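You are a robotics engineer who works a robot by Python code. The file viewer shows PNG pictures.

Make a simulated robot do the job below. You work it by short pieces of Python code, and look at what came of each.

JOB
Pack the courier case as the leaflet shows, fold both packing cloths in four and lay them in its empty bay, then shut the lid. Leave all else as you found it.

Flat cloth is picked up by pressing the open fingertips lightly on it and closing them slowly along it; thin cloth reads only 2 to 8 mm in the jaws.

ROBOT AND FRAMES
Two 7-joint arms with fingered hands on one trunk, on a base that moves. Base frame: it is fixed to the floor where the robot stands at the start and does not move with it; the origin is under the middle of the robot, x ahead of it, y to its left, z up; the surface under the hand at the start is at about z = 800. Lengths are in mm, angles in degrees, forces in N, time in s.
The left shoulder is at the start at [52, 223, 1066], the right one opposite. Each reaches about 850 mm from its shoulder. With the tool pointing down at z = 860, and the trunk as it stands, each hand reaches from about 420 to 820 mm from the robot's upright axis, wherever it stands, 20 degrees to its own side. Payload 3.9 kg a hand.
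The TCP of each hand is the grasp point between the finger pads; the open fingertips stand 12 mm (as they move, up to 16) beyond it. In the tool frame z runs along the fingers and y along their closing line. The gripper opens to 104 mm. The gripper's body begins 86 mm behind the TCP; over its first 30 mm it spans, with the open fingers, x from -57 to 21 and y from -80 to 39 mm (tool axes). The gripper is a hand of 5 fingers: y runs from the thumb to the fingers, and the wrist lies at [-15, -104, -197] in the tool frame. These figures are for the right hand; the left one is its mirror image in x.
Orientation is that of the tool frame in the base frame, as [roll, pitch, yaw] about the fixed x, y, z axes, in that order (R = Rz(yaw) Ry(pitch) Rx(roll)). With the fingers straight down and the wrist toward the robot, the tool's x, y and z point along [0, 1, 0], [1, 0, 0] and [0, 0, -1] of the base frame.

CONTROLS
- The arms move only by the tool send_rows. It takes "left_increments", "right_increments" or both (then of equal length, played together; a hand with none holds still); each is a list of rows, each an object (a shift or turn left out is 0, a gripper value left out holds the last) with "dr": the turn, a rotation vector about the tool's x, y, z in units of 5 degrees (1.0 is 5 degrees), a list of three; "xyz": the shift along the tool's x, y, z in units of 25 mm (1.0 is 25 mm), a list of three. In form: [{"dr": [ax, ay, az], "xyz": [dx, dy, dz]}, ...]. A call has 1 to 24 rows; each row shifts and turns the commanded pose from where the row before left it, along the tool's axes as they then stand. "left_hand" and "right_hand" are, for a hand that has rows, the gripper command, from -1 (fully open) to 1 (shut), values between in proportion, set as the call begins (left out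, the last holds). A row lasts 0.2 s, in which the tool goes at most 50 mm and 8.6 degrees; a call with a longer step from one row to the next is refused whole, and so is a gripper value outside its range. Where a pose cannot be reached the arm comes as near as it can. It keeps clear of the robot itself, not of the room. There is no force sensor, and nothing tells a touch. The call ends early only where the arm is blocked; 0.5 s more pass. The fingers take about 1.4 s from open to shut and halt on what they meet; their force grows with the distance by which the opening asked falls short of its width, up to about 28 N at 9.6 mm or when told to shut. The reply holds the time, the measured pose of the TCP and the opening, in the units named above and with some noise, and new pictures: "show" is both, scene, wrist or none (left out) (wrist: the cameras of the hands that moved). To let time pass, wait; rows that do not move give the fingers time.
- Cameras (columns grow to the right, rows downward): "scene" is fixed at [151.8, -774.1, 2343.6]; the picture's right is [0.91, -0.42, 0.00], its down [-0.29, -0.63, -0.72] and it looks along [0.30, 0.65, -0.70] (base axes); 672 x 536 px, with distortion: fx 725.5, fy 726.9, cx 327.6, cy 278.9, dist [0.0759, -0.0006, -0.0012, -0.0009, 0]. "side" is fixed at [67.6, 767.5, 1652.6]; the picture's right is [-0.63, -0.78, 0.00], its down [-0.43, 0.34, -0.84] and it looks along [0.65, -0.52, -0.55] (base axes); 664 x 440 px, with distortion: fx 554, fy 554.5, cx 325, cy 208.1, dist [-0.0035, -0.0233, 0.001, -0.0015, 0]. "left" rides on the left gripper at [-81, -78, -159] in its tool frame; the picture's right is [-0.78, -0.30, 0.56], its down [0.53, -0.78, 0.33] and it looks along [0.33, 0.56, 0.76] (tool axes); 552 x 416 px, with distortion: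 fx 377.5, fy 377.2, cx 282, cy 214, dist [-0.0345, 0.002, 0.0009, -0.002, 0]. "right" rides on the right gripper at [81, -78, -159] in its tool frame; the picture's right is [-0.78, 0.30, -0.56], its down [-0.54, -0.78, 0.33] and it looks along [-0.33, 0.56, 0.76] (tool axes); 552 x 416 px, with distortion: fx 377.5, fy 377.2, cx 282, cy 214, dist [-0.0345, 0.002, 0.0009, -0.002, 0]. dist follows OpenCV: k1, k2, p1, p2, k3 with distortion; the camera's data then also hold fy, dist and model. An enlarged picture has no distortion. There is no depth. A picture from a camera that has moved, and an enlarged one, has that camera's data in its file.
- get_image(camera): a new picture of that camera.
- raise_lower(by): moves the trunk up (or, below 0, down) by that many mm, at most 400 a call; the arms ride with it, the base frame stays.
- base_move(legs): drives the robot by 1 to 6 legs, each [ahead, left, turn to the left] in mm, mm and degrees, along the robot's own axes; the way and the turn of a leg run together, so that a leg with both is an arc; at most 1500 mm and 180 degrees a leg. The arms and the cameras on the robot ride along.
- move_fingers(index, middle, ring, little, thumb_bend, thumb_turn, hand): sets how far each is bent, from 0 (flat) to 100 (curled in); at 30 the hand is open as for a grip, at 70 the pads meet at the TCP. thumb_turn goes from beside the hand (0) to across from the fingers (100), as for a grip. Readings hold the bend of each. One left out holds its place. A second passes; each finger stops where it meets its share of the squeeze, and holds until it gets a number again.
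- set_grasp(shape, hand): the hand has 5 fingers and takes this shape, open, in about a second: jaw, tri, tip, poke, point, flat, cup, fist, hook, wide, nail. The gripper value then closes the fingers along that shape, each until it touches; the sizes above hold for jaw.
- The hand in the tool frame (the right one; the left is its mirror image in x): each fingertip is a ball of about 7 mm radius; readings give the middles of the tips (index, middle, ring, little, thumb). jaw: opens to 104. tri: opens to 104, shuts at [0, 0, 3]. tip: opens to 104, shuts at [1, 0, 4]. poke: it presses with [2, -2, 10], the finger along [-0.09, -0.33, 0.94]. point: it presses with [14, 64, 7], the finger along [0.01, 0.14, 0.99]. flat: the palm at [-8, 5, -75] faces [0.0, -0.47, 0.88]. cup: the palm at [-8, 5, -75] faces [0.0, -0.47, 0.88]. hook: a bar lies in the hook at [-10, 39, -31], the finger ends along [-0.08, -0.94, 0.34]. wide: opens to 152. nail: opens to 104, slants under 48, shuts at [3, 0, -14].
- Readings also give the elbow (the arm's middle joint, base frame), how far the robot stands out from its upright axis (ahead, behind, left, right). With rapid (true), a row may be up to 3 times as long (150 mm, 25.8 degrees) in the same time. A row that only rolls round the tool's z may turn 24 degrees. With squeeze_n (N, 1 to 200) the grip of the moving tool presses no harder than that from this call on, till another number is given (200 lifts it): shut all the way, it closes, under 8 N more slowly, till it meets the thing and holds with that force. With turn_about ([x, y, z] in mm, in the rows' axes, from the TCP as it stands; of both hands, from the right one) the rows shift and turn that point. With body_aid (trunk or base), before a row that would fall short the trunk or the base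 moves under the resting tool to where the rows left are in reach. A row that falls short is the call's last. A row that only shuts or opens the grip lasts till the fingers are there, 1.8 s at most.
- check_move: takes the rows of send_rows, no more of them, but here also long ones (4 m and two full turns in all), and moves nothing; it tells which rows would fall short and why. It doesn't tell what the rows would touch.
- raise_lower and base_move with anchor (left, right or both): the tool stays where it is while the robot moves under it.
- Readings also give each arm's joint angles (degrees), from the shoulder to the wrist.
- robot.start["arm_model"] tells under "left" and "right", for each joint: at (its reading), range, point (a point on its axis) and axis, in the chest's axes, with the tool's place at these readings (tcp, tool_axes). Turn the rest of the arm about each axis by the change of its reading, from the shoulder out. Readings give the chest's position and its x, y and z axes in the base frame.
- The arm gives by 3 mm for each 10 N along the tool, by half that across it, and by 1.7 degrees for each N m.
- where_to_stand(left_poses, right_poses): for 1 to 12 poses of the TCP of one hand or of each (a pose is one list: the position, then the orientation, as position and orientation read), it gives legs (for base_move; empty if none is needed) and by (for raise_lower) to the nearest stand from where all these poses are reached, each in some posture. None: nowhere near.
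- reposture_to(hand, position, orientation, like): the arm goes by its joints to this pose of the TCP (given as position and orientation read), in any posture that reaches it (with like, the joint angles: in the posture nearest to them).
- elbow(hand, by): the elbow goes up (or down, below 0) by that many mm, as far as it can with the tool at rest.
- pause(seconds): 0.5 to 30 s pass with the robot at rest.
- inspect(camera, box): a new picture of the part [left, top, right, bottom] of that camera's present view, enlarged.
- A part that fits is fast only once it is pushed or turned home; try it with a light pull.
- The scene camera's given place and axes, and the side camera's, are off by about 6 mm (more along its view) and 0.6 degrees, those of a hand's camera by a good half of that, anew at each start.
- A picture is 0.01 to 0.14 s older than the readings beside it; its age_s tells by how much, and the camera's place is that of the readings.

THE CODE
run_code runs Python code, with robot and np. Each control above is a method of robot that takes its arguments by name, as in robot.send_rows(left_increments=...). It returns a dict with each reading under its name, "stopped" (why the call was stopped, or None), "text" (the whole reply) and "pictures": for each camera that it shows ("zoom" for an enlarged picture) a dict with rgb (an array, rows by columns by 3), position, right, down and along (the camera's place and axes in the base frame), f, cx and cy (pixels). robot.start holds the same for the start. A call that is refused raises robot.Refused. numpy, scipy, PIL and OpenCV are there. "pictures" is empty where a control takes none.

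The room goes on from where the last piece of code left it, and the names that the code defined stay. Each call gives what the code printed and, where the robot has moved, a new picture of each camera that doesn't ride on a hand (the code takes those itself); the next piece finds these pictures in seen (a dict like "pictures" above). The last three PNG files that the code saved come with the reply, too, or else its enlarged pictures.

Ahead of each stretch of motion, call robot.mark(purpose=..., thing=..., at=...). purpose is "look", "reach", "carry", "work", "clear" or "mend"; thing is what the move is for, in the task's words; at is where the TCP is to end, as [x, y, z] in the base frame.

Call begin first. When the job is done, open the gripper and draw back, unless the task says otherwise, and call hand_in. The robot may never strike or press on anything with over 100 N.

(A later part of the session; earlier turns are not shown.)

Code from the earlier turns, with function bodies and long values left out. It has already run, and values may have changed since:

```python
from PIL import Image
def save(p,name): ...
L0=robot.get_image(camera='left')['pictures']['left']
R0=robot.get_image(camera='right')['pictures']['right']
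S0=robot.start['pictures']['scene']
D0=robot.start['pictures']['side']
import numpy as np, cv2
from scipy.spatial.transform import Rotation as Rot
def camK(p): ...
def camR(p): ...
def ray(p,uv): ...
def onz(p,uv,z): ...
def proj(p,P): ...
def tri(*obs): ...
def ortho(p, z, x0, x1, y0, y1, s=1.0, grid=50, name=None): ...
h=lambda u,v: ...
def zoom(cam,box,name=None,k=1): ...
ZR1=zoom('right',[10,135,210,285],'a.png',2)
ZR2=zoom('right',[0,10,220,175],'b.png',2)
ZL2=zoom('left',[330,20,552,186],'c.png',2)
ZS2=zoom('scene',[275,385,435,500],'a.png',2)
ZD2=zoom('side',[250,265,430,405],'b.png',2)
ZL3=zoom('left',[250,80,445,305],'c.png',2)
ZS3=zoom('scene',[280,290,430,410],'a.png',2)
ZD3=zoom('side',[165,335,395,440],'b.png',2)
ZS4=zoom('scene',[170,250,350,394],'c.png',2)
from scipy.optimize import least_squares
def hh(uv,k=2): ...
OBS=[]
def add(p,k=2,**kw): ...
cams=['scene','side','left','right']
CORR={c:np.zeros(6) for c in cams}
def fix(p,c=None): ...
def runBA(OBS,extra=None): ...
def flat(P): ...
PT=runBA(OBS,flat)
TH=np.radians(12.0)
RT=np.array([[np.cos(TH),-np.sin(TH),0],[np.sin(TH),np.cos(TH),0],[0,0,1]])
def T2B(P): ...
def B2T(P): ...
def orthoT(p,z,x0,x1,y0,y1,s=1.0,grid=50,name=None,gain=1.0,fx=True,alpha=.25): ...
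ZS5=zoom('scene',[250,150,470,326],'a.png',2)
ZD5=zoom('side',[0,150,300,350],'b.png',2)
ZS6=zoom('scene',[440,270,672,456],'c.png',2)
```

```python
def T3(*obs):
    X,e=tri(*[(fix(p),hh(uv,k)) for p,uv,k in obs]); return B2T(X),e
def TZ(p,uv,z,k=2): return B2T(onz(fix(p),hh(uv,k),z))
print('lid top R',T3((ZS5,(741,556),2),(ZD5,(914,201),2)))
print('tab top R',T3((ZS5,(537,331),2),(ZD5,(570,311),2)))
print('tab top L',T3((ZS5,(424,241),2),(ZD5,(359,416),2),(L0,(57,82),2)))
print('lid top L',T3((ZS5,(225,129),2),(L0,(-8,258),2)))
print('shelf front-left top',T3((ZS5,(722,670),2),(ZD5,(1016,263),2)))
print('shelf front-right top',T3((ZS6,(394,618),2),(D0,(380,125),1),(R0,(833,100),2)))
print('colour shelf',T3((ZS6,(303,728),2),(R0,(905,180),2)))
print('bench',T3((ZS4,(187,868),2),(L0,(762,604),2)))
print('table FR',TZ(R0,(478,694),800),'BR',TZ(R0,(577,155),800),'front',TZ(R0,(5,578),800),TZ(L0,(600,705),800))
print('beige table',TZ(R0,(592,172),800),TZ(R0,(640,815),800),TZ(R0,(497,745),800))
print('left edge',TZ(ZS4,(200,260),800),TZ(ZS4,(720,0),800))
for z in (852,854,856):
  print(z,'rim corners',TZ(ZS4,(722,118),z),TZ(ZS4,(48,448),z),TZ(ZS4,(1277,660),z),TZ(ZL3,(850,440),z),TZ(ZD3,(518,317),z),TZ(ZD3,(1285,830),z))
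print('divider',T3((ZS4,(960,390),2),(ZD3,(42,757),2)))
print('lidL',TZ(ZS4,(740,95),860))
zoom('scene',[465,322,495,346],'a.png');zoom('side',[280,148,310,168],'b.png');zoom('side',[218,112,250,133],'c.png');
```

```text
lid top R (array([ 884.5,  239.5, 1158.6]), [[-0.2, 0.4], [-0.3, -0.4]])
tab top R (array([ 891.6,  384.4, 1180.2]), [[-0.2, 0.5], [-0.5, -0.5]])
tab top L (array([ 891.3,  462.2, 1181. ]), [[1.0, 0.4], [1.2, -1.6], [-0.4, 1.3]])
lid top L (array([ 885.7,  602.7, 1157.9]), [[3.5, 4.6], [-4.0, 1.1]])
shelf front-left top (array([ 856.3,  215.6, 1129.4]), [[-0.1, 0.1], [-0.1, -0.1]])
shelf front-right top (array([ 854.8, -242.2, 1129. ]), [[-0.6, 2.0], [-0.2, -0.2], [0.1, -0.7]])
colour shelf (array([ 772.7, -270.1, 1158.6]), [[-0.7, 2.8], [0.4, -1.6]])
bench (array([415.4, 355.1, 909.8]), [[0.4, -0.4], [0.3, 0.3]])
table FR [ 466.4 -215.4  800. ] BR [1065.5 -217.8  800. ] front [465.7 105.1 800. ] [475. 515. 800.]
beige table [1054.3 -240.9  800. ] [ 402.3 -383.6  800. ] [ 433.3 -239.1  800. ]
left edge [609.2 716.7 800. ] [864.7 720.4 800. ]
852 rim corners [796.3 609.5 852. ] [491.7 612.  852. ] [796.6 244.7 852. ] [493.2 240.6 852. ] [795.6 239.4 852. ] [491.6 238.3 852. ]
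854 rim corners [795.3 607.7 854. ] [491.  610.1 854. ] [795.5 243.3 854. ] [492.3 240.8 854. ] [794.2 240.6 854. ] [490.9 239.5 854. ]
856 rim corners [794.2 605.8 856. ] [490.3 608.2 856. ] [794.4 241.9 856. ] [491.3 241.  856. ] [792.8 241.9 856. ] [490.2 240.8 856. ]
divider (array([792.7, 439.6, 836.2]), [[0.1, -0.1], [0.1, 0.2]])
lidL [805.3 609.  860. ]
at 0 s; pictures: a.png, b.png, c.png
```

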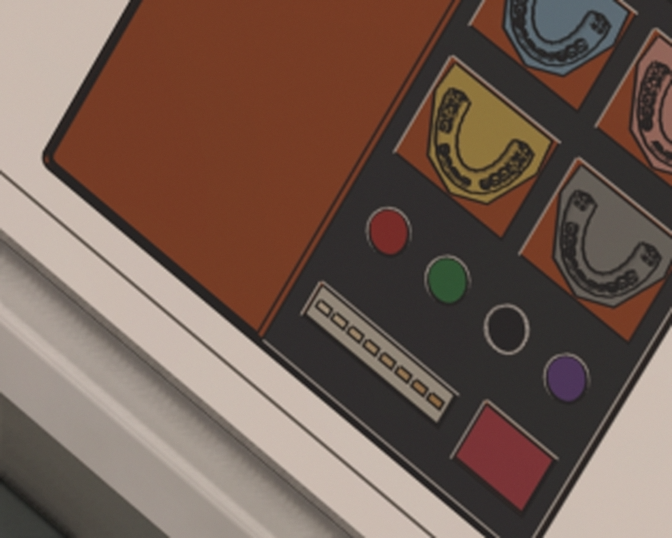

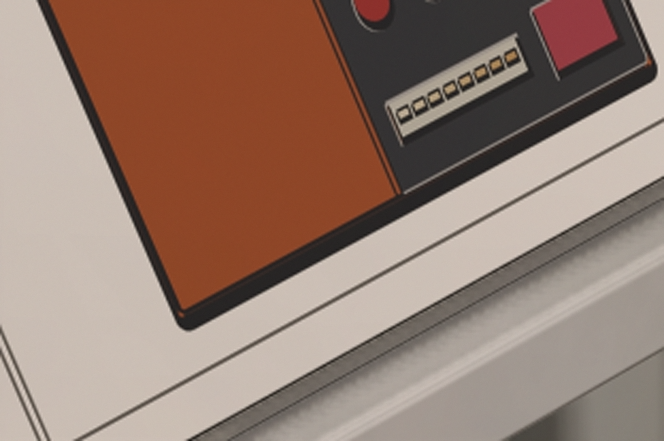

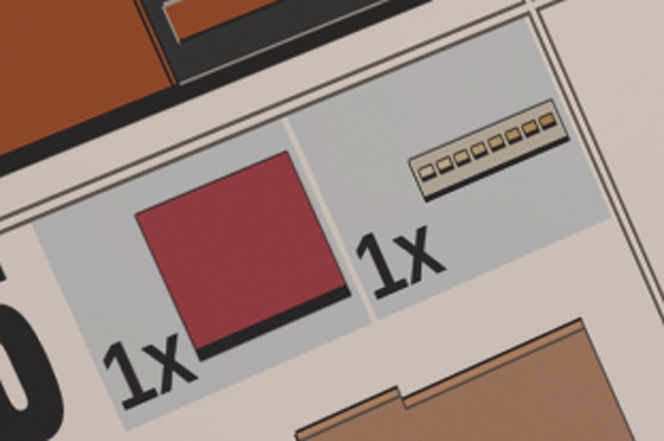

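```python
for P in ([0,0,0],[0,0,300],[300,0,300],[300,250,300],[12,0,1071],[52,223,1066],[52,-223,1066],[77,550,1078],[295,-245,1282]): print(P,proj(fix(S0),np.array(P,float)),proj(fix(D0),np.array(P,float)))
ZB=zoom('scene',[0,330,258,536],None); Image.fromarray((255*(ZB['rgb']/255.)**0.55).astype(np.uint8)).resize((1344,1076),Image.BICUBIC).save('a.png')
HD=zoom('side',[470,70,664,240],'b.png',2)
HS=zoom('scene',[90,240,220,344],'c.png',2)
```

```text
[0, 0, 0] [168.1 725. ] [591.  700.1]
[0, 0, 300] [150.  687.4] [632.8 651.9]
[300, 0, 300] [261.6 631.7] [512.2 538.3]
[300, 250, 300] [230.7 548.8] [441.2 614.9]
[12, 0, 1071] [ 84.8 538. ] [815.5 406.7]
[52, 223, 1066] [ 83.7 436.8] [713.9 495. ]
[52, -223, 1066] [136.9 647.7] [826.1 315.2]
[77, 550, 1078] [ 65.  322.6] [521.8 711. ]
[295, -245, 1282] [272.5 533. ] [720.6 129.6]
at 0 s; pictures: a.png, b.png, c.png
```

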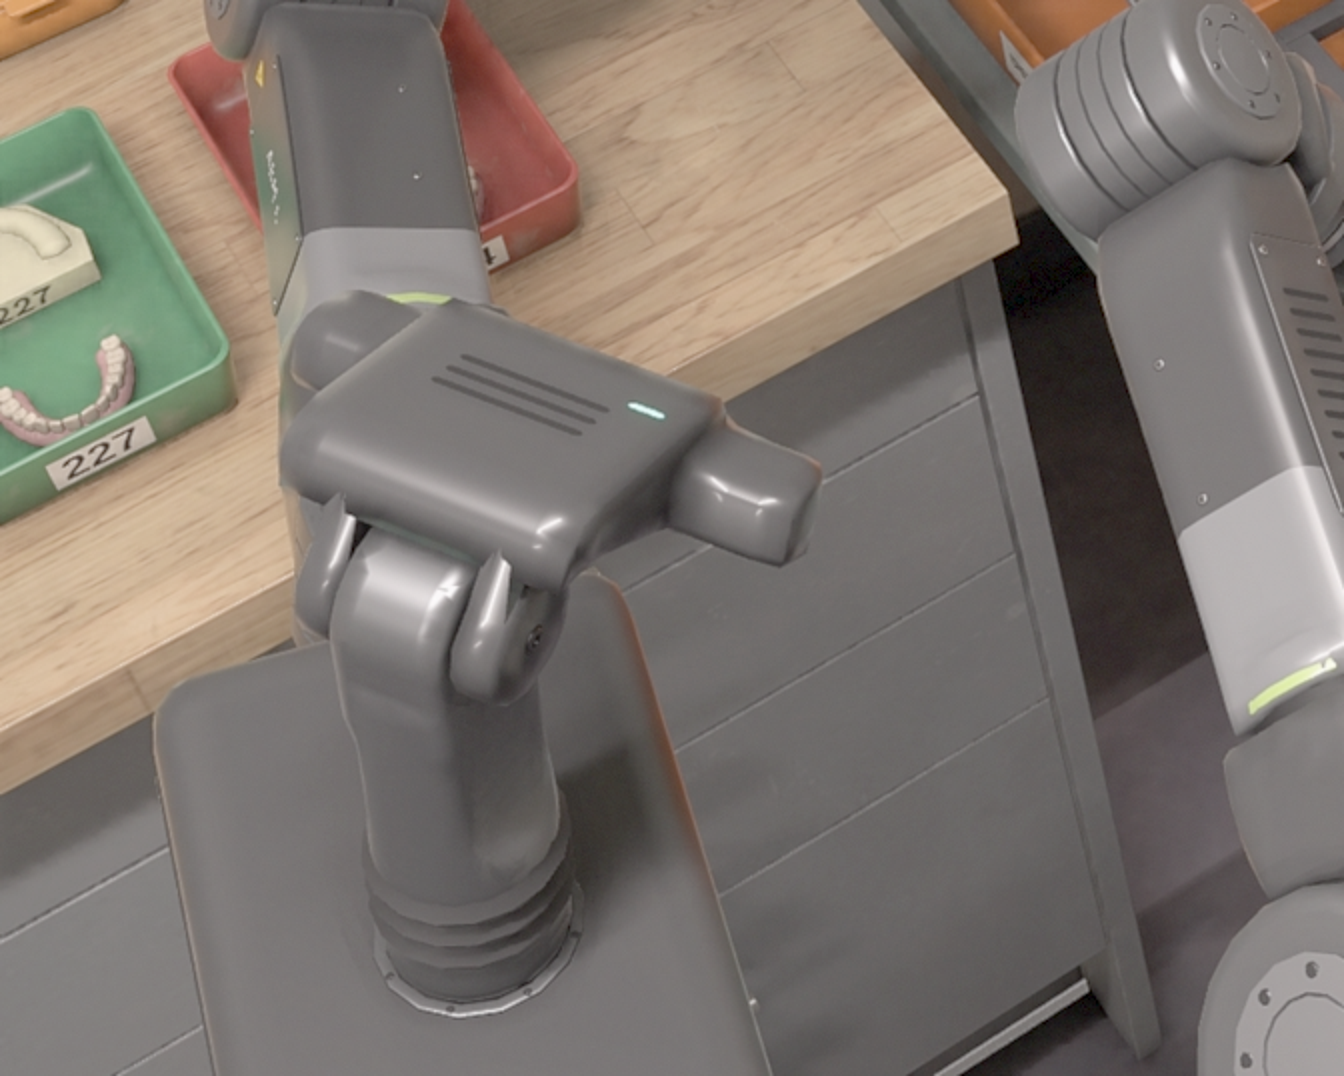

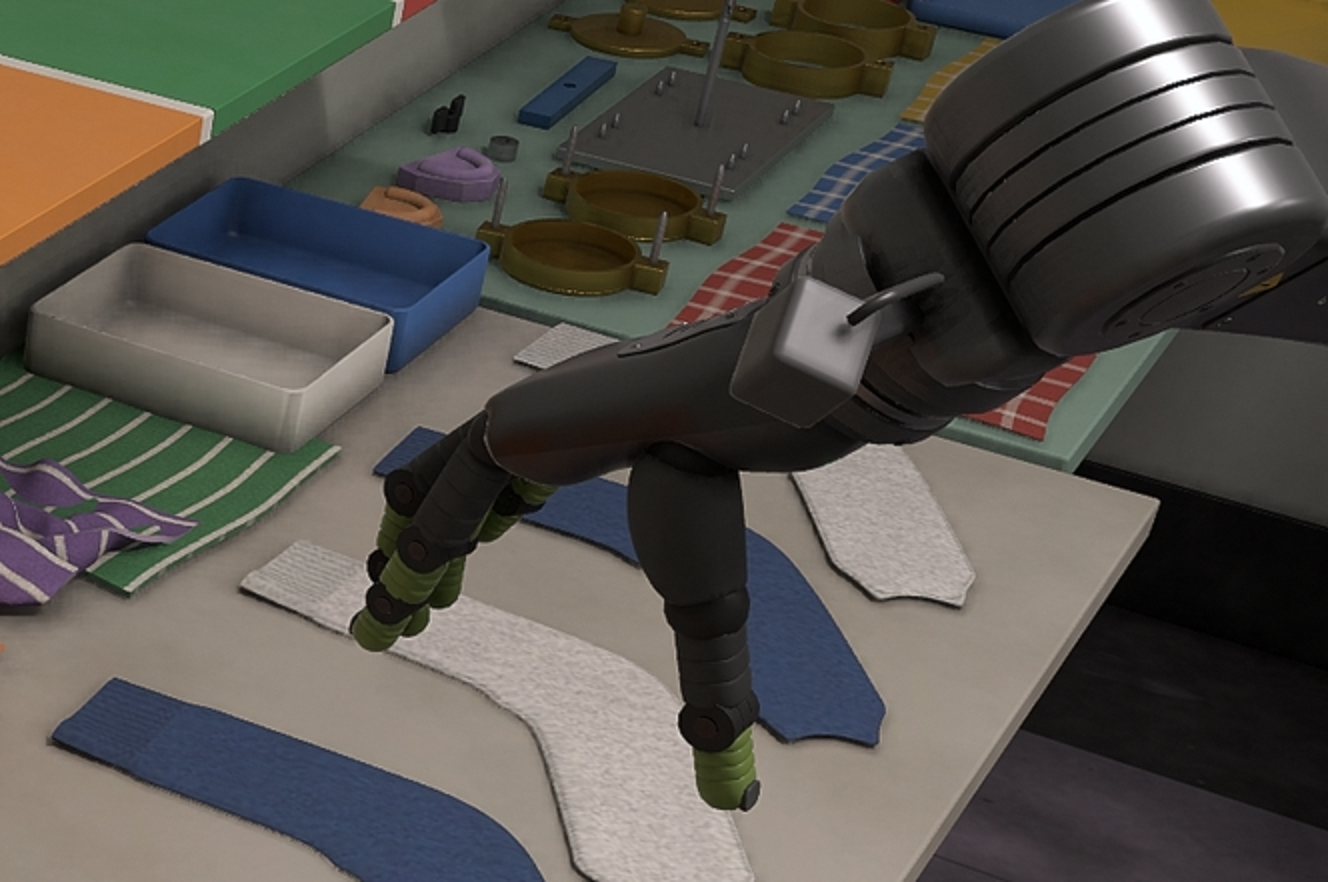

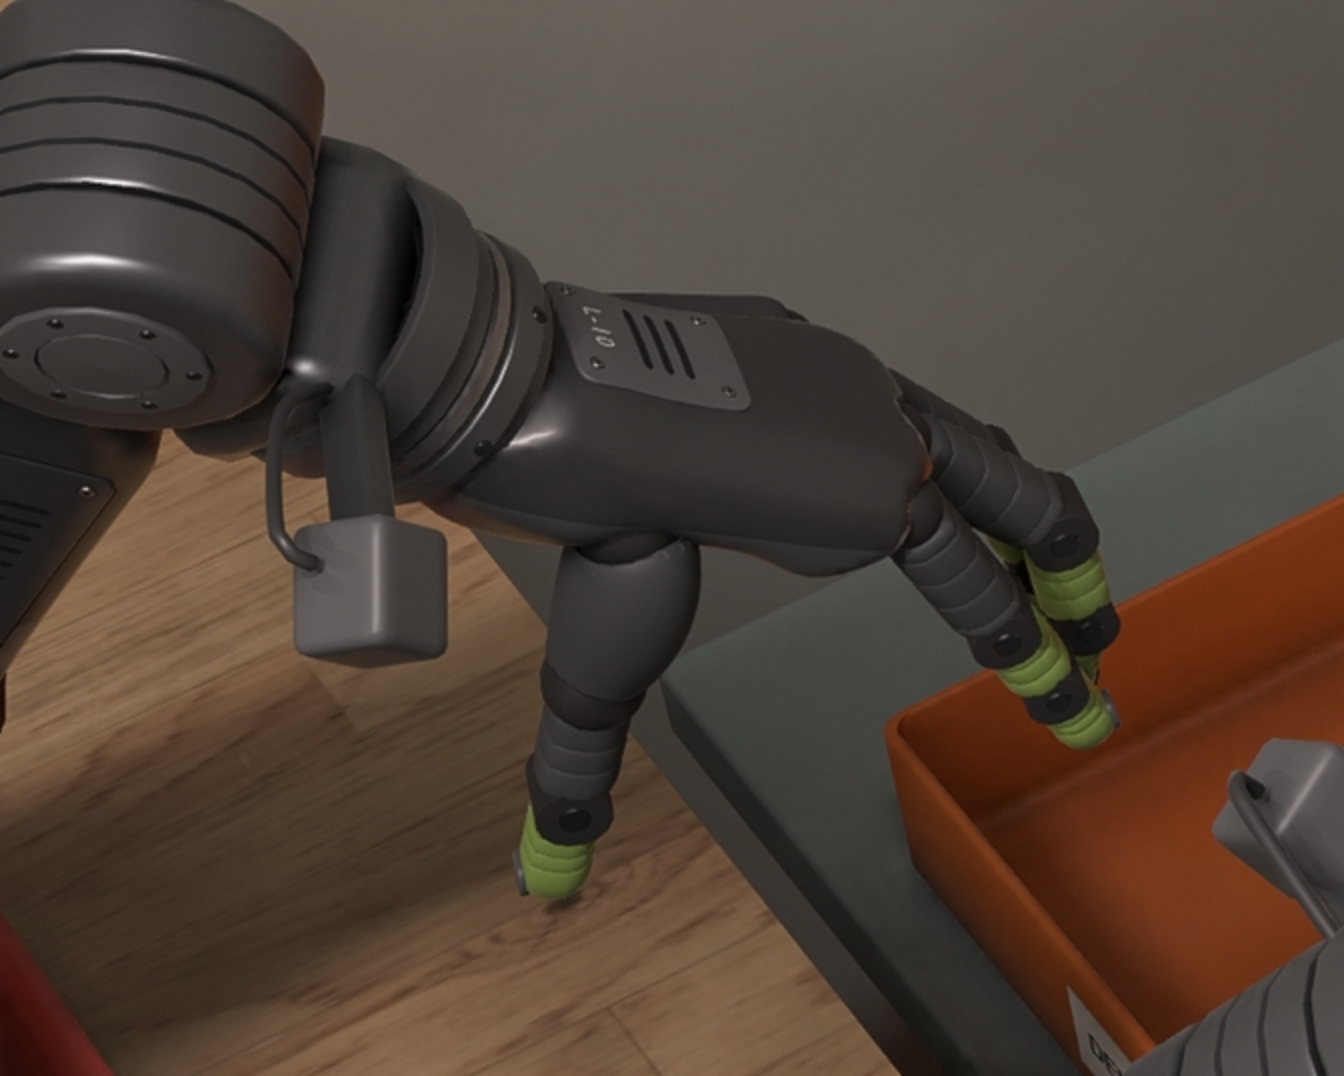

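```python
orthoT(R0,300,-100,900,-500,600,0.9,100,'a.png',1.8);
orthoT(L0,300,-100,900,-500,600,0.9,100,'b.png',1.8);
orthoT(S0,300,-100,900,-500,600,0.9,100,'c.png',1.8);
print(TZ(ZB,(1143,1060),0), TZ(ZB,(1085,975),100))
```

```text
[397.7 392.5   0. ] [380.4 413.6 100. ]
at 0 s; pictures: a.png, b.png, c.png
```

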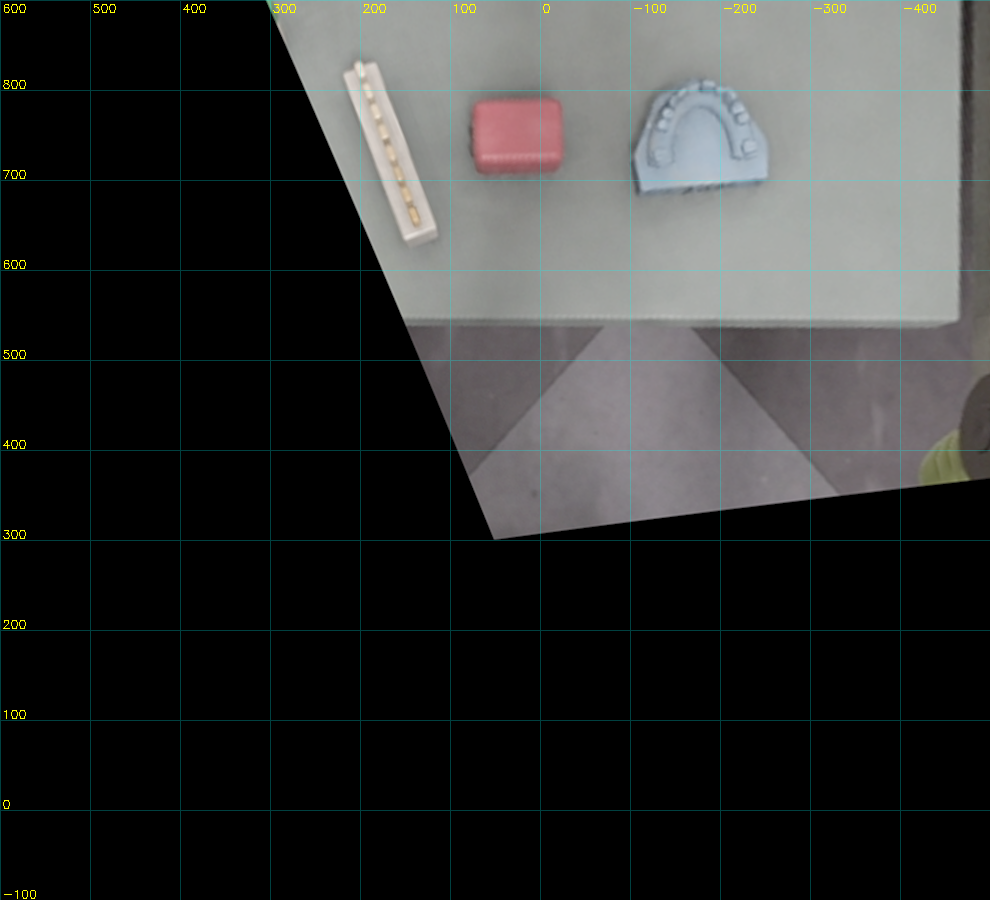

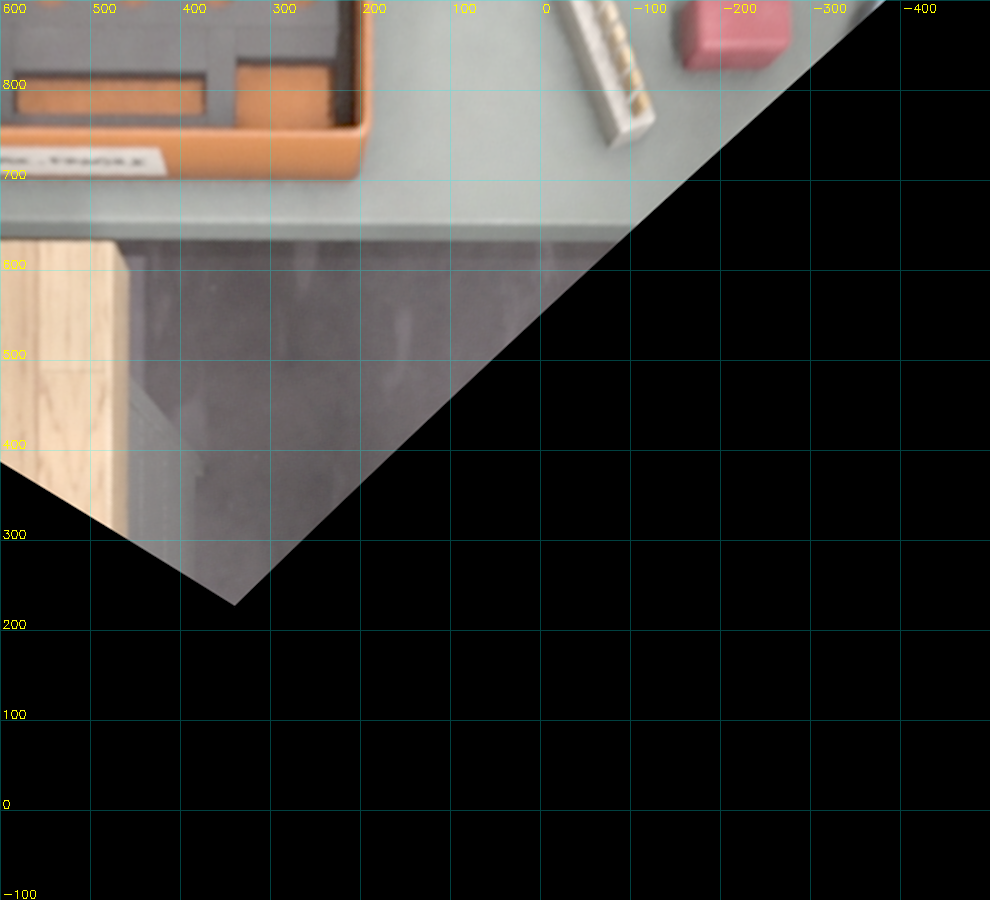

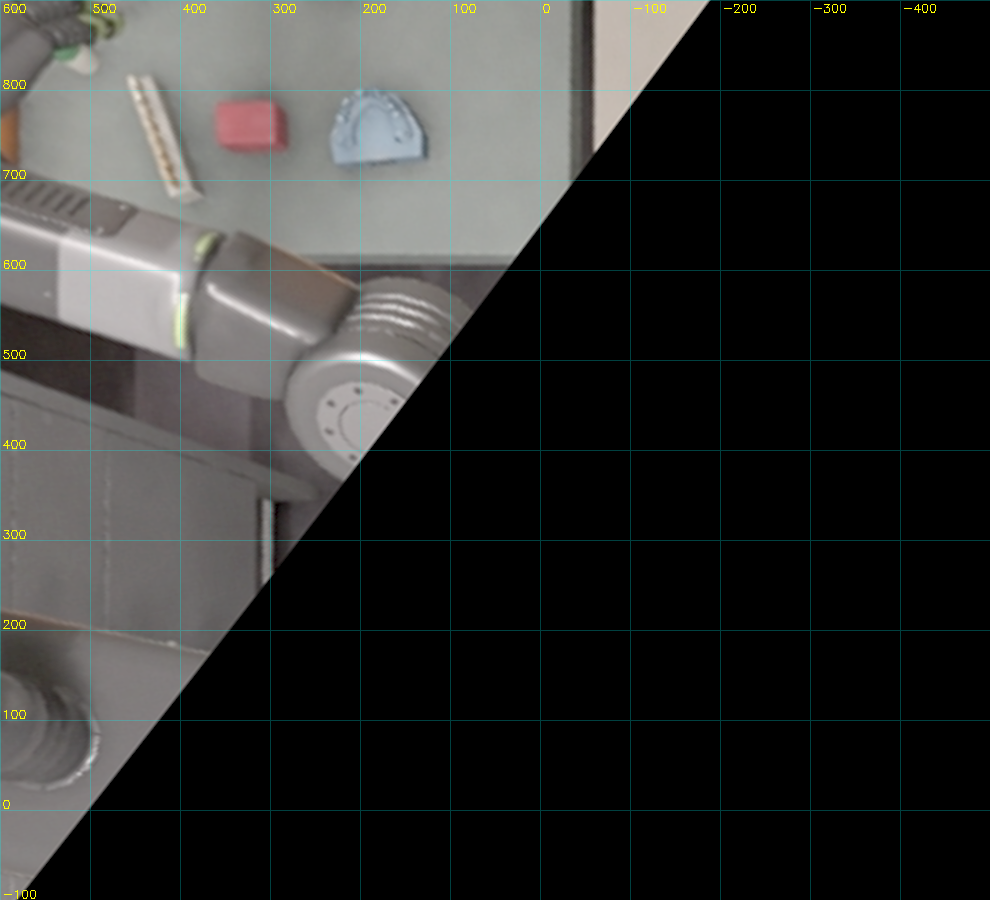

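```python
def getstate(n=1):
    rs=[robot.get_image(camera='side') for i in range(n)]
    return rs
rs=getstate(8)
print([k for k in rs[0].keys()])
if 'right_position' in rs[0]:
    A=np.array([r['right_position']+r['right_orientation']+r['left_position'] if isinstance(r['right_position'],list) else np.r_[r['right_position'],r['right_orientation'],r['left_position']] for r in rs]); print(A)
def pose_of(r,h):
    return np.array(r[h+'_position'],float), Rot.from_euler('xyz',r[h+'_orientation'],degrees=True).as_matrix()
def toolview(p,pose,x,name,s=4,rng=(-190,110,-270,30),fx=True):
    # view of plane x_tool=x ; right=+y, down=+z
    P0,R=pose; y0,y1,z0,z1=rng
    ys=y0+(np.arange(int((y1-y0)*s))+.5)/s; zs=z0+(np.arange(int((z1-z0)*s))+.5)/s
    Z,Y=np.meshgrid(zs,ys,indexing='ij')
    uv=proj(fix(p) if fx else p,np.c_[np.full(Z.size,x),Y.ravel(),Z.ravel()]@R.T+P0).reshape(Z.shape+(2,)).astype(np.float32)
    im=cv2.remap(p['rgb'],uv[...,0],uv[...,1],cv2.INTER_CUBIC); im=(255*(im/255.)**0.65).astype(np.uint8); ov=im.copy()
    for y in range(-200,201,20):
        c=int((y-y0)*s); cv2.line(ov,(c,0),(c,im.shape[0]),(0,255,255),1); cv2.putText(im,str(y),(c+2,12),0,.4,(255,255,0),1)
    for z in range(-300,101,20):
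        c=int((z-z0)*s); cv2.line(ov,(0,c),(im.shape[1],c),(0,255,255),1); cv2.putText(im,str(z),(2,c-2),0,.4,(255,255,0),1)
    Image.fromarray(cv2.addWeighted(ov,.25,im,.75,0)).save(name)
toolview(HD,pose_of(robot.start,'right'),3,'a.png',3.5)
toolview(HS,pose_of(robot.start,'left'),-3,'b.png',3.5)
```

```text
['stopped', 'text', 'taken', 'pictures']
at 0 s; pictures: a.png, b.png
```

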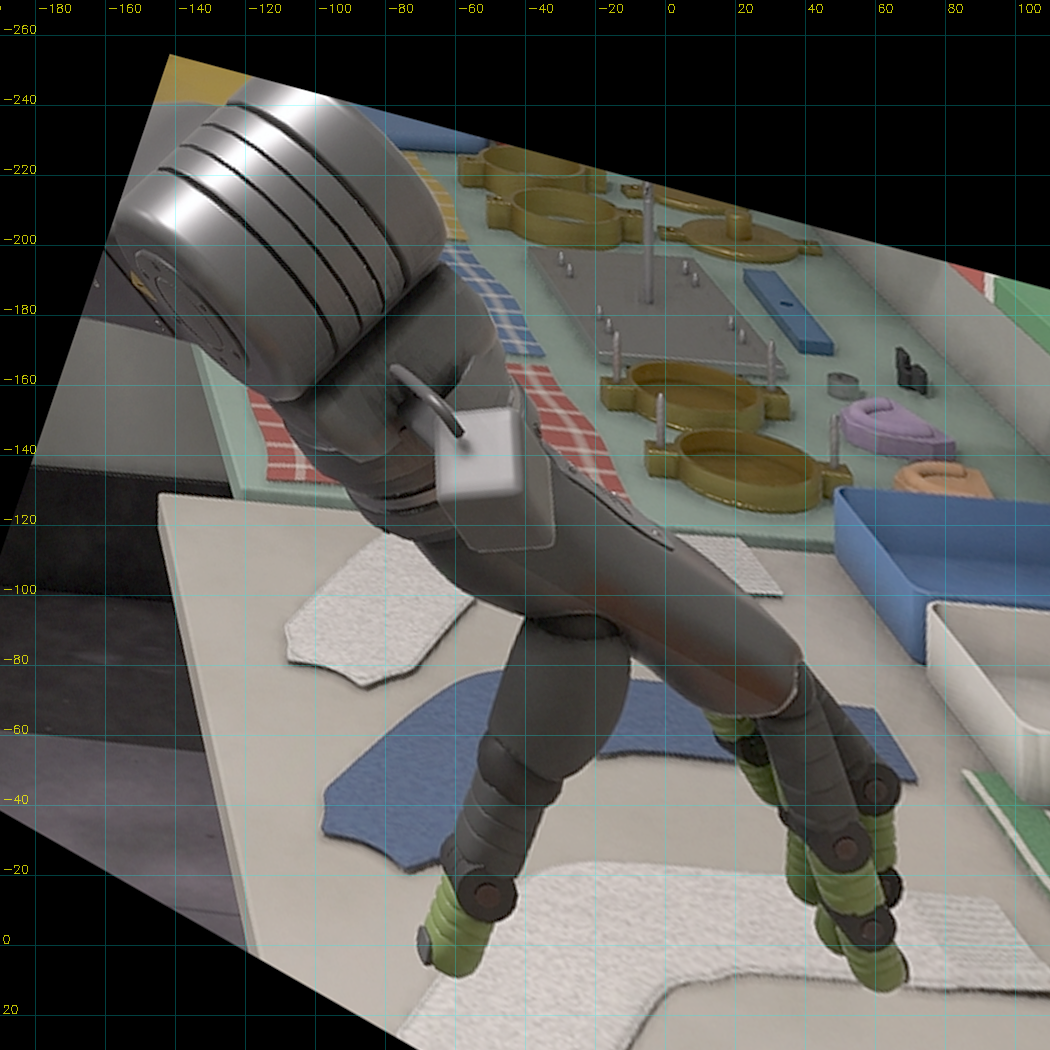

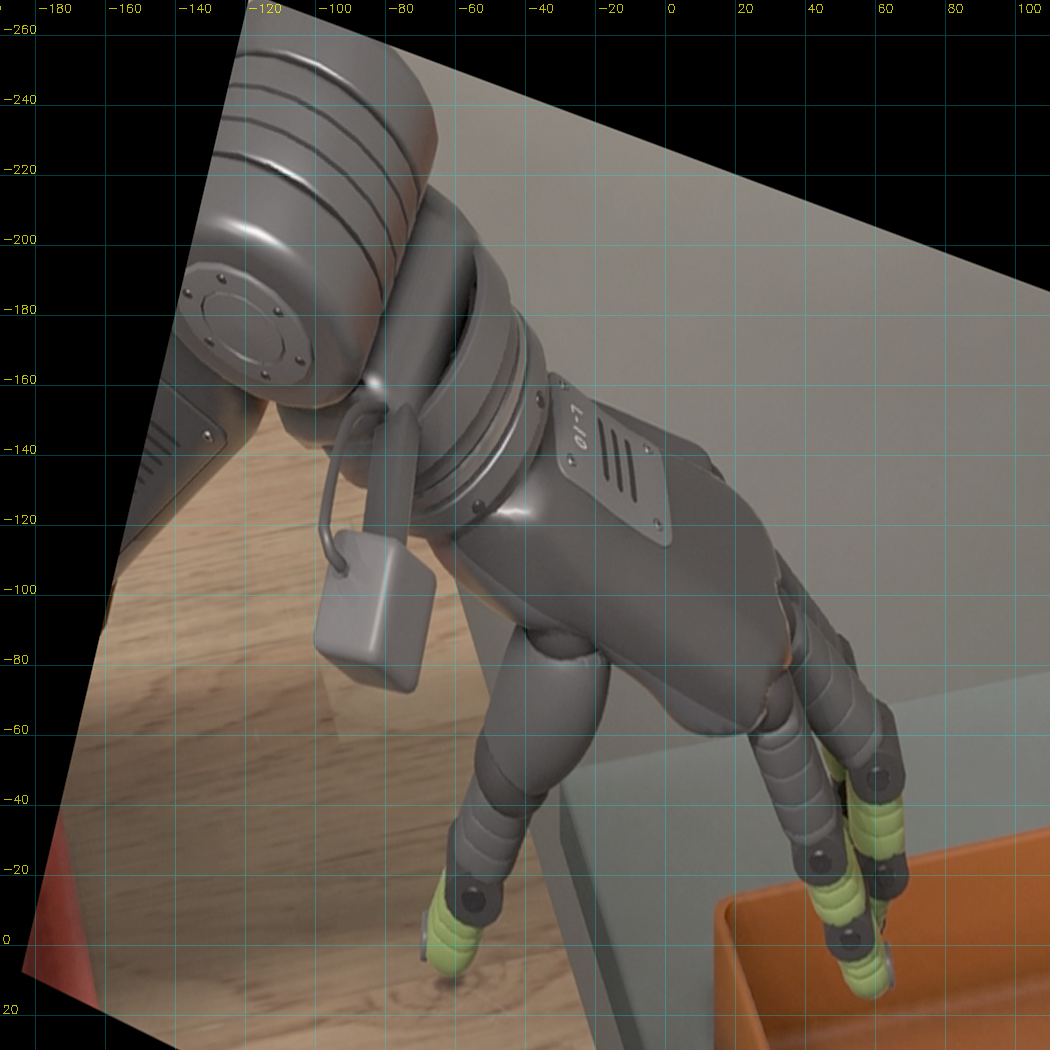

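```python
AM=robot.start['arm_model']
def _rot(a,t):
    K=np.array([[0,-a[2],a[1]],[a[2],0,-a[0]],[-a[1],a[0],0]]); return np.eye(3)+np.sin(t)*K+(1-np.cos(t))*K@K
ARM={}
for h_ in ('left','right'):
    m=AM[h_]; ax=np.array(m['axis']); ax/=np.linalg.norm(ax,axis=1)[:,None]
    Rt=np.array(m['tool_axes']).T; u_,s_,v_=np.linalg.svd(Rt)
    ARM[h_]=dict(at=np.array(m['at']),rng=np.array(m['range']),pt=np.array(m['point']),ax=ax,tcp=np.array(m['tcp']),R=u_@v_)
def fk(h,q):
    m=ARM[h]; R=np.eye(3); t=np.zeros(3); pts=[];axs=[]
    for i in range(7):
        p=R@m['pt'][i]+t; a=R@m['ax'][i]; pts.append(p); axs.append(a)
        Q=_rot(a,np.radians(q[i]-m['at'][i])); R=Q@R; t=Q@(t-p)+p
    return R@m['tcp']+t,R@m['R'],np.array(pts),np.array(axs)
def swivel(h,pts):
    S,E,W=pts[1],pts[3],pts[5]; n=(W-S)/np.linalg.norm(W-S)
    d=np.array([0,0,-1.]);d-=n*(n@d);d/=np.linalg.norm(d); o=np.cross(n,d)*(1 if h=='left' else -1)
    e=E-S; return np.degrees(np.arctan2(e@o,e@d))   # 0 down, 90 out, 180 up
def ik(h,P,R,q0,sw=None,it=60):
    q=np.array(q0,float); m=ARM[h]
    for k in range(it):
        p,Rc,pts,axs=fk(h,q)
        e=np.r_[(P-p)/200,Rot.from_matrix(R@Rc.T).as_rotvec()]
        J=np.vstack([np.cross(axs,p-pts).T/200,axs.T])
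        if sw is not None:
            s0=swivel(h,pts); g=np.zeros(7)
            for i in range(4):
                qq=q.copy();qq[i]+=.1; g[i]=((swivel(h,fk(h,qq)[2])-s0+180)%360-180)/.1
            J=np.vstack([J,g*.5]); e=np.r_[e,.5*np.radians((sw-s0+180)%360-180)]
        if np.linalg.norm(e)<2e-4: break
        dq=J.T@np.linalg.solve(J@J.T+2e-3*np.eye(len(e)),e); n=np.abs(dq).max()
        if n>.35: dq*=.35/n
        q+=np.degrees(dq)
    return q,np.linalg.norm(e)
def margin(h,q): r=ARM[h]['rng']; return np.minimum(q-r[:,0],r[:,1]-q)
def RH(head,pitch=0,lean=0):
    # T frame. head: direction of tool y; pitch>0: fingers point forward (wrist goes back); lean>0: wrist goes to the right of the heading
    R0=np.array([[0,1,0],[1,0,0],[0,0,-1.]]).T
    return Rot.from_euler('z',head,degrees=True).as_matrix()@Rot.from_euler('x',lean,degrees=True).as_matrix()@Rot.from_euler('y',-pitch,degrees=True).as_matrix()@R0
def chestT(u,v,head,dz=0,pitch=8.5):
    Rz=Rot.from_euler('z',head,degrees=True).as_matrix()
    return np.array([u,v,1071+dz])+Rz@np.array([15,0,0]),Rz@Rot.from_euler('y',pitch,degrees=True).as_matrix()
def tochest(C,P,R): return C[1].T@(np.array(P,float)-C[0]),C[1].T@R
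print(RH(0,0,30)@np.array([0,0,-100]),RH(0,20,0)@np.array([0,0,-100]))
qL=np.array(robot.start['left_joint angles']); qR=np.array(robot.start['right_joint angles'])
print(swivel('left',fk('left',qL)[2]),swivel('right',fk('right',qR)[2]))
keys={'pinkpick':((716,-25,812),RH(33)),'pinkplace':((735,294,826),RH(0)),'blueplace':((735,387,826),RH(0)),'bluemid':((600,100,900),RH(-90)),'bluepick':((575,-63,812),RH(-174.5)),
'greypick':((708,137,812),RH(92)),'greyplace':((650,294,826),RH(0)),'yel':((895,248,812),RH(-6,0,30)),'black':((848,19,838),RH(-20)),'red':((805,-50,838),RH(-20)),'holeR':((587,408,842),RH(0)),
'box':((565,41,818),RH(0)),'boxpl':((528,282,826),RH(0)),'strip':((555,113,816),RH(-69.5)),'strippl':((528,376,826),RH(0))}
def study(h,C,keys,q0,sws=(60,75,90,105,120,135,150)):
    qs={sw:q0 for sw in sws}
    for n,(P,R) in keys.items():
        s=n.ljust(10)
        for sw in sws:
            q,e=ik(h,*tochest(C,P,R),qs[sw],sw)
            if e<1e-2: qs[sw]=q
            mg=margin(h,q); el=C[1]@fk(h,q)[2][3]+C[0]
            s+=f'| {sw}: '+(f'{mg.min():4.0f} j{mg.argmin()+1} z{el[2]:4.0f}' if e<1e-2 else '     ---     ')
        print(s)
for dz in (0,130):
    print('dz',dz); study('left',chestT(170,0,0,dz),keys,qL)
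```

```text
[  0.  -50.   86.6] [-34.2   0.   94. ]
29.116682281103337 116.69006383167529
dz 0
pinkpick  | 60:    1 j6 z 924| 75:    6 j6 z 969| 90:   12 j6 z1019| 105:   21 j6 z1070| 120:   23 j2 z1118| 135:   19 j2 z1161| 150:   12 j3 z1195
pinkplace | 60:   36 j6 z 932| 75:   40 j4 z 989| 90:   40 j4 z1050| 105:   27 j3 z1111| 120:    5 j3 z1166| 135:  -11 j3 z1214| 150:  -23 j3 z1250
blueplace | 60:   43 j6 z 944| 75:   47 j4 z 999| 90:   47 j4 z1056| 105:   19 j3 z1113| 120:   -5 j3 z1165| 135:  -20 j3 z1209| 150:  -32 j3 z1241
bluemid   | 60:   29 j6 z 959| 75:   34 j4 z1018| 90:   34 j4 z1082| 105:   34 j4 z1145| 120:   16 j3 z1205| 135:   -1 j5 z1256| 150:  -11 j3 z1295
bluepick  | 60:    0 j6 z 946| 75:    9 j6 z 983| 90:   17 j6 z1024| 105:   23 j2 z1065| 120:   20 j2 z1105| 135:    8 j5 z1140| 150:    9 j3 z1168
greypick  | 60:  -53 j7 z 936| 75:  -44 j7 z 979| 90:  -37 j7 z1026| 105:  -34 j7 z1074| 120:  -33 j7 z1119| 135:  -34 j7 z1158| 150:    4 j3 z1189
greyplace | 60: -147 j7 z 919| 75: -138 j7 z 983| 90: -129 j7 z1052| 105: -119 j7 z1120| 120: -108 j7 z1183| 135:  -93 j7 z1236| 150:  -31 j3 z1275
yel       | 60: -170 j7 z 955| 75: -163 j7 z 989| 90: -156 j7 z1025| 105: -150 j7 z1061| 120: -145 j7 z1094| 135: -141 j7 z1123| 150:   -4 j3 z1146
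black     | 60: -162 j7 z 969| 75: -157 j7 z1005| 90: -152 j7 z1044| 105: -148 j7 z1083| 120: -147 j7 z1120| 135: -147 j7 z1153| 150:    2 j3 z1178
red       | 60: -153 j7 z 958| 75: -146 j7 z 997| 90: -140 j7 z1040| 105: -135 j7 z1083| 120: -132 j7 z1124| 135: -130 j7 z1160| 150:    6 j3 z1188
holeR     | 60: -165 j7 z 939| 75: -158 j7 z1005| 90: -151 j7 z1075| 105: -143 j7 z1143| 120: -133 j7 z1205| 135: -112 j7 z1256| 150:  -58 j3 z1294
box       | 60: -111 j7 z 879| 75:  -98 j7 z 943| 90:  -87 j7 z1013| 105:  -77 j7 z1084| 120:  -68 j7 z1153| 135:  -59 j7 z1213| 150:   10 j3 z1261
boxpl     | 60: -141 j7 z 907| 75: -131 j7 z 978| 90: -120 j7 z1053| 105: -108 j7 z1127| 120:  -94 j7 z1195| 135:  -76 j7 z1252| 150:  -43 j3 z1295
strip     | 60: -195 j7 z 900| 75: -191 j7 z 965| 90: -188 j7 z1035| 105: -186 j7 z1105| 120: -184 j7 z1170| 135: -188 j7 z1225| 150: -117 j5 z1268
strippl   | 60: -161 j7 z 923| 75: -153 j7 z 994| 90: -144 j7 z1067| 105: -133 j7 z1138| 120: -116 j7 z1203| 135:  -89 j7 z1257| 150:  -64 j3 z1296
dz 130
pinkpick  | 60:   16 j6 z1003| 75:   19 j6 z1041| 90:   24 j6 z1083| 105:   23 j2 z1125| 120:   19 j2 z1166| 135:   13 j2 z1202| 150:    3 j3 z1231
pinkplace | 60:   48 j4 z1007| 75:   48 j4 z1057| 90:   48 j4 z1110| 105:   36 j3 z1162| 120:   14 j3 z1211| 135:   -4 j3 z1252| 150:  -17 j3 z1283
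blueplace | 60:   55 j4 z1018| 75:   55 j4 z1066| 90:   55 j4 z1116| 105:   37 j3 z1165| 120:   11 j3 z1210| 135:   -8 j3 z1248| 150:  -22 j3 z1276
bluemid   | 60:   36 j4 z1023| 75:   36 j4 z1080| 90:   36 j4 z1140| 105:   35 j3 z1201| 120:   16 j3 z1258| 135:    1 j3 z1307| 150:  -73 j7 z1344
bluepick  | 60:    9 j6 z1026| 75:   17 j6 z1056| 90:   20 j2 z1088| 105:   19 j2 z1121| 120:   16 j2 z1152| 135:   11 j2 z1180| 150:  -51 j7 z1202
greypick  | 60:  -52 j7 z1015| 75:  -44 j7 z1050| 90:  -38 j7 z1089| 105:  -34 j7 z1129| 120:  -32 j7 z1166| 135:   12 j3 z1199| 150:  -88 j5 z1224
greyplace | 60: -149 j7 z 996| 75: -137 j7 z1051| 90: -124 j7 z1109| 105: -109 j7 z1167| 120:  -93 j7 z1220| 135:  -11 j3 z1265| 150: -189 j5 z1299
yel       | 60: -164 j7 z1039| 75: -158 j7 z1063| 90: -151 j7 z1087| 105: -145 j7 z1112| 120: -140 j7 z1136| 135:   10 j3 z1156| 150: -122 j5 z1172
black     | 60: -163 j7 z1045| 75: -157 j7 z1075| 90: -151 j7 z1107| 105: -146 j7 z1139| 120: -142 j7 z1170| 135:   12 j3 z1196| 150:  -92 j5 z1217
red       | 60: -152 j7 z1034| 75: -144 j7 z1067| 90: -137 j7 z1103| 105: -131 j7 z1139| 120: -125 j7 z1174| 135:   13 j3 z1204| 150: -112 j5 z1228
holeR     | 60: -170 j7 z1012| 75: -159 j7 z1070| 90: -146 j7 z1131| 105: -131 j7 z1190| 120: -108 j7 z1243| 135:  -40 j3 z1287| 150: -214 j5 z1320
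box       | 60: -110 j7 z 964| 75:  -97 j7 z1015| 90:  -84 j7 z1072| 105:  -72 j7 z1131| 120:  -60 j7 z1187| 135:    7 j3 z1237| 150: -160 j5 z1276
boxpl     | 60: -147 j7 z 994| 75: -132 j7 z1048| 90: -117 j7 z1105| 105: -100 j7 z1162| 120:  -83 j7 z1213| 135:  -22 j3 z1256| 150: -201 j5 z1288
strip     | 60: -208 j7 z 982| 75: -200 j7 z1035| 90: -192 j7 z1093| 105: -182 j7 z1151| 120: -162 j7 z1204| 135:  -12 j5 z1251| 150: -245 j5 z1286
strippl   | 60: -167 j7 z1004| 75: -154 j7 z1061| 90: -139 j7 z1120| 105: -120 j7 z1178| 120:  -98 j7 z1230| 135:  -46 j3 z1273| 150: -215 j5 z1304
at 0 s; pictures: none, as the robot has not moved
```

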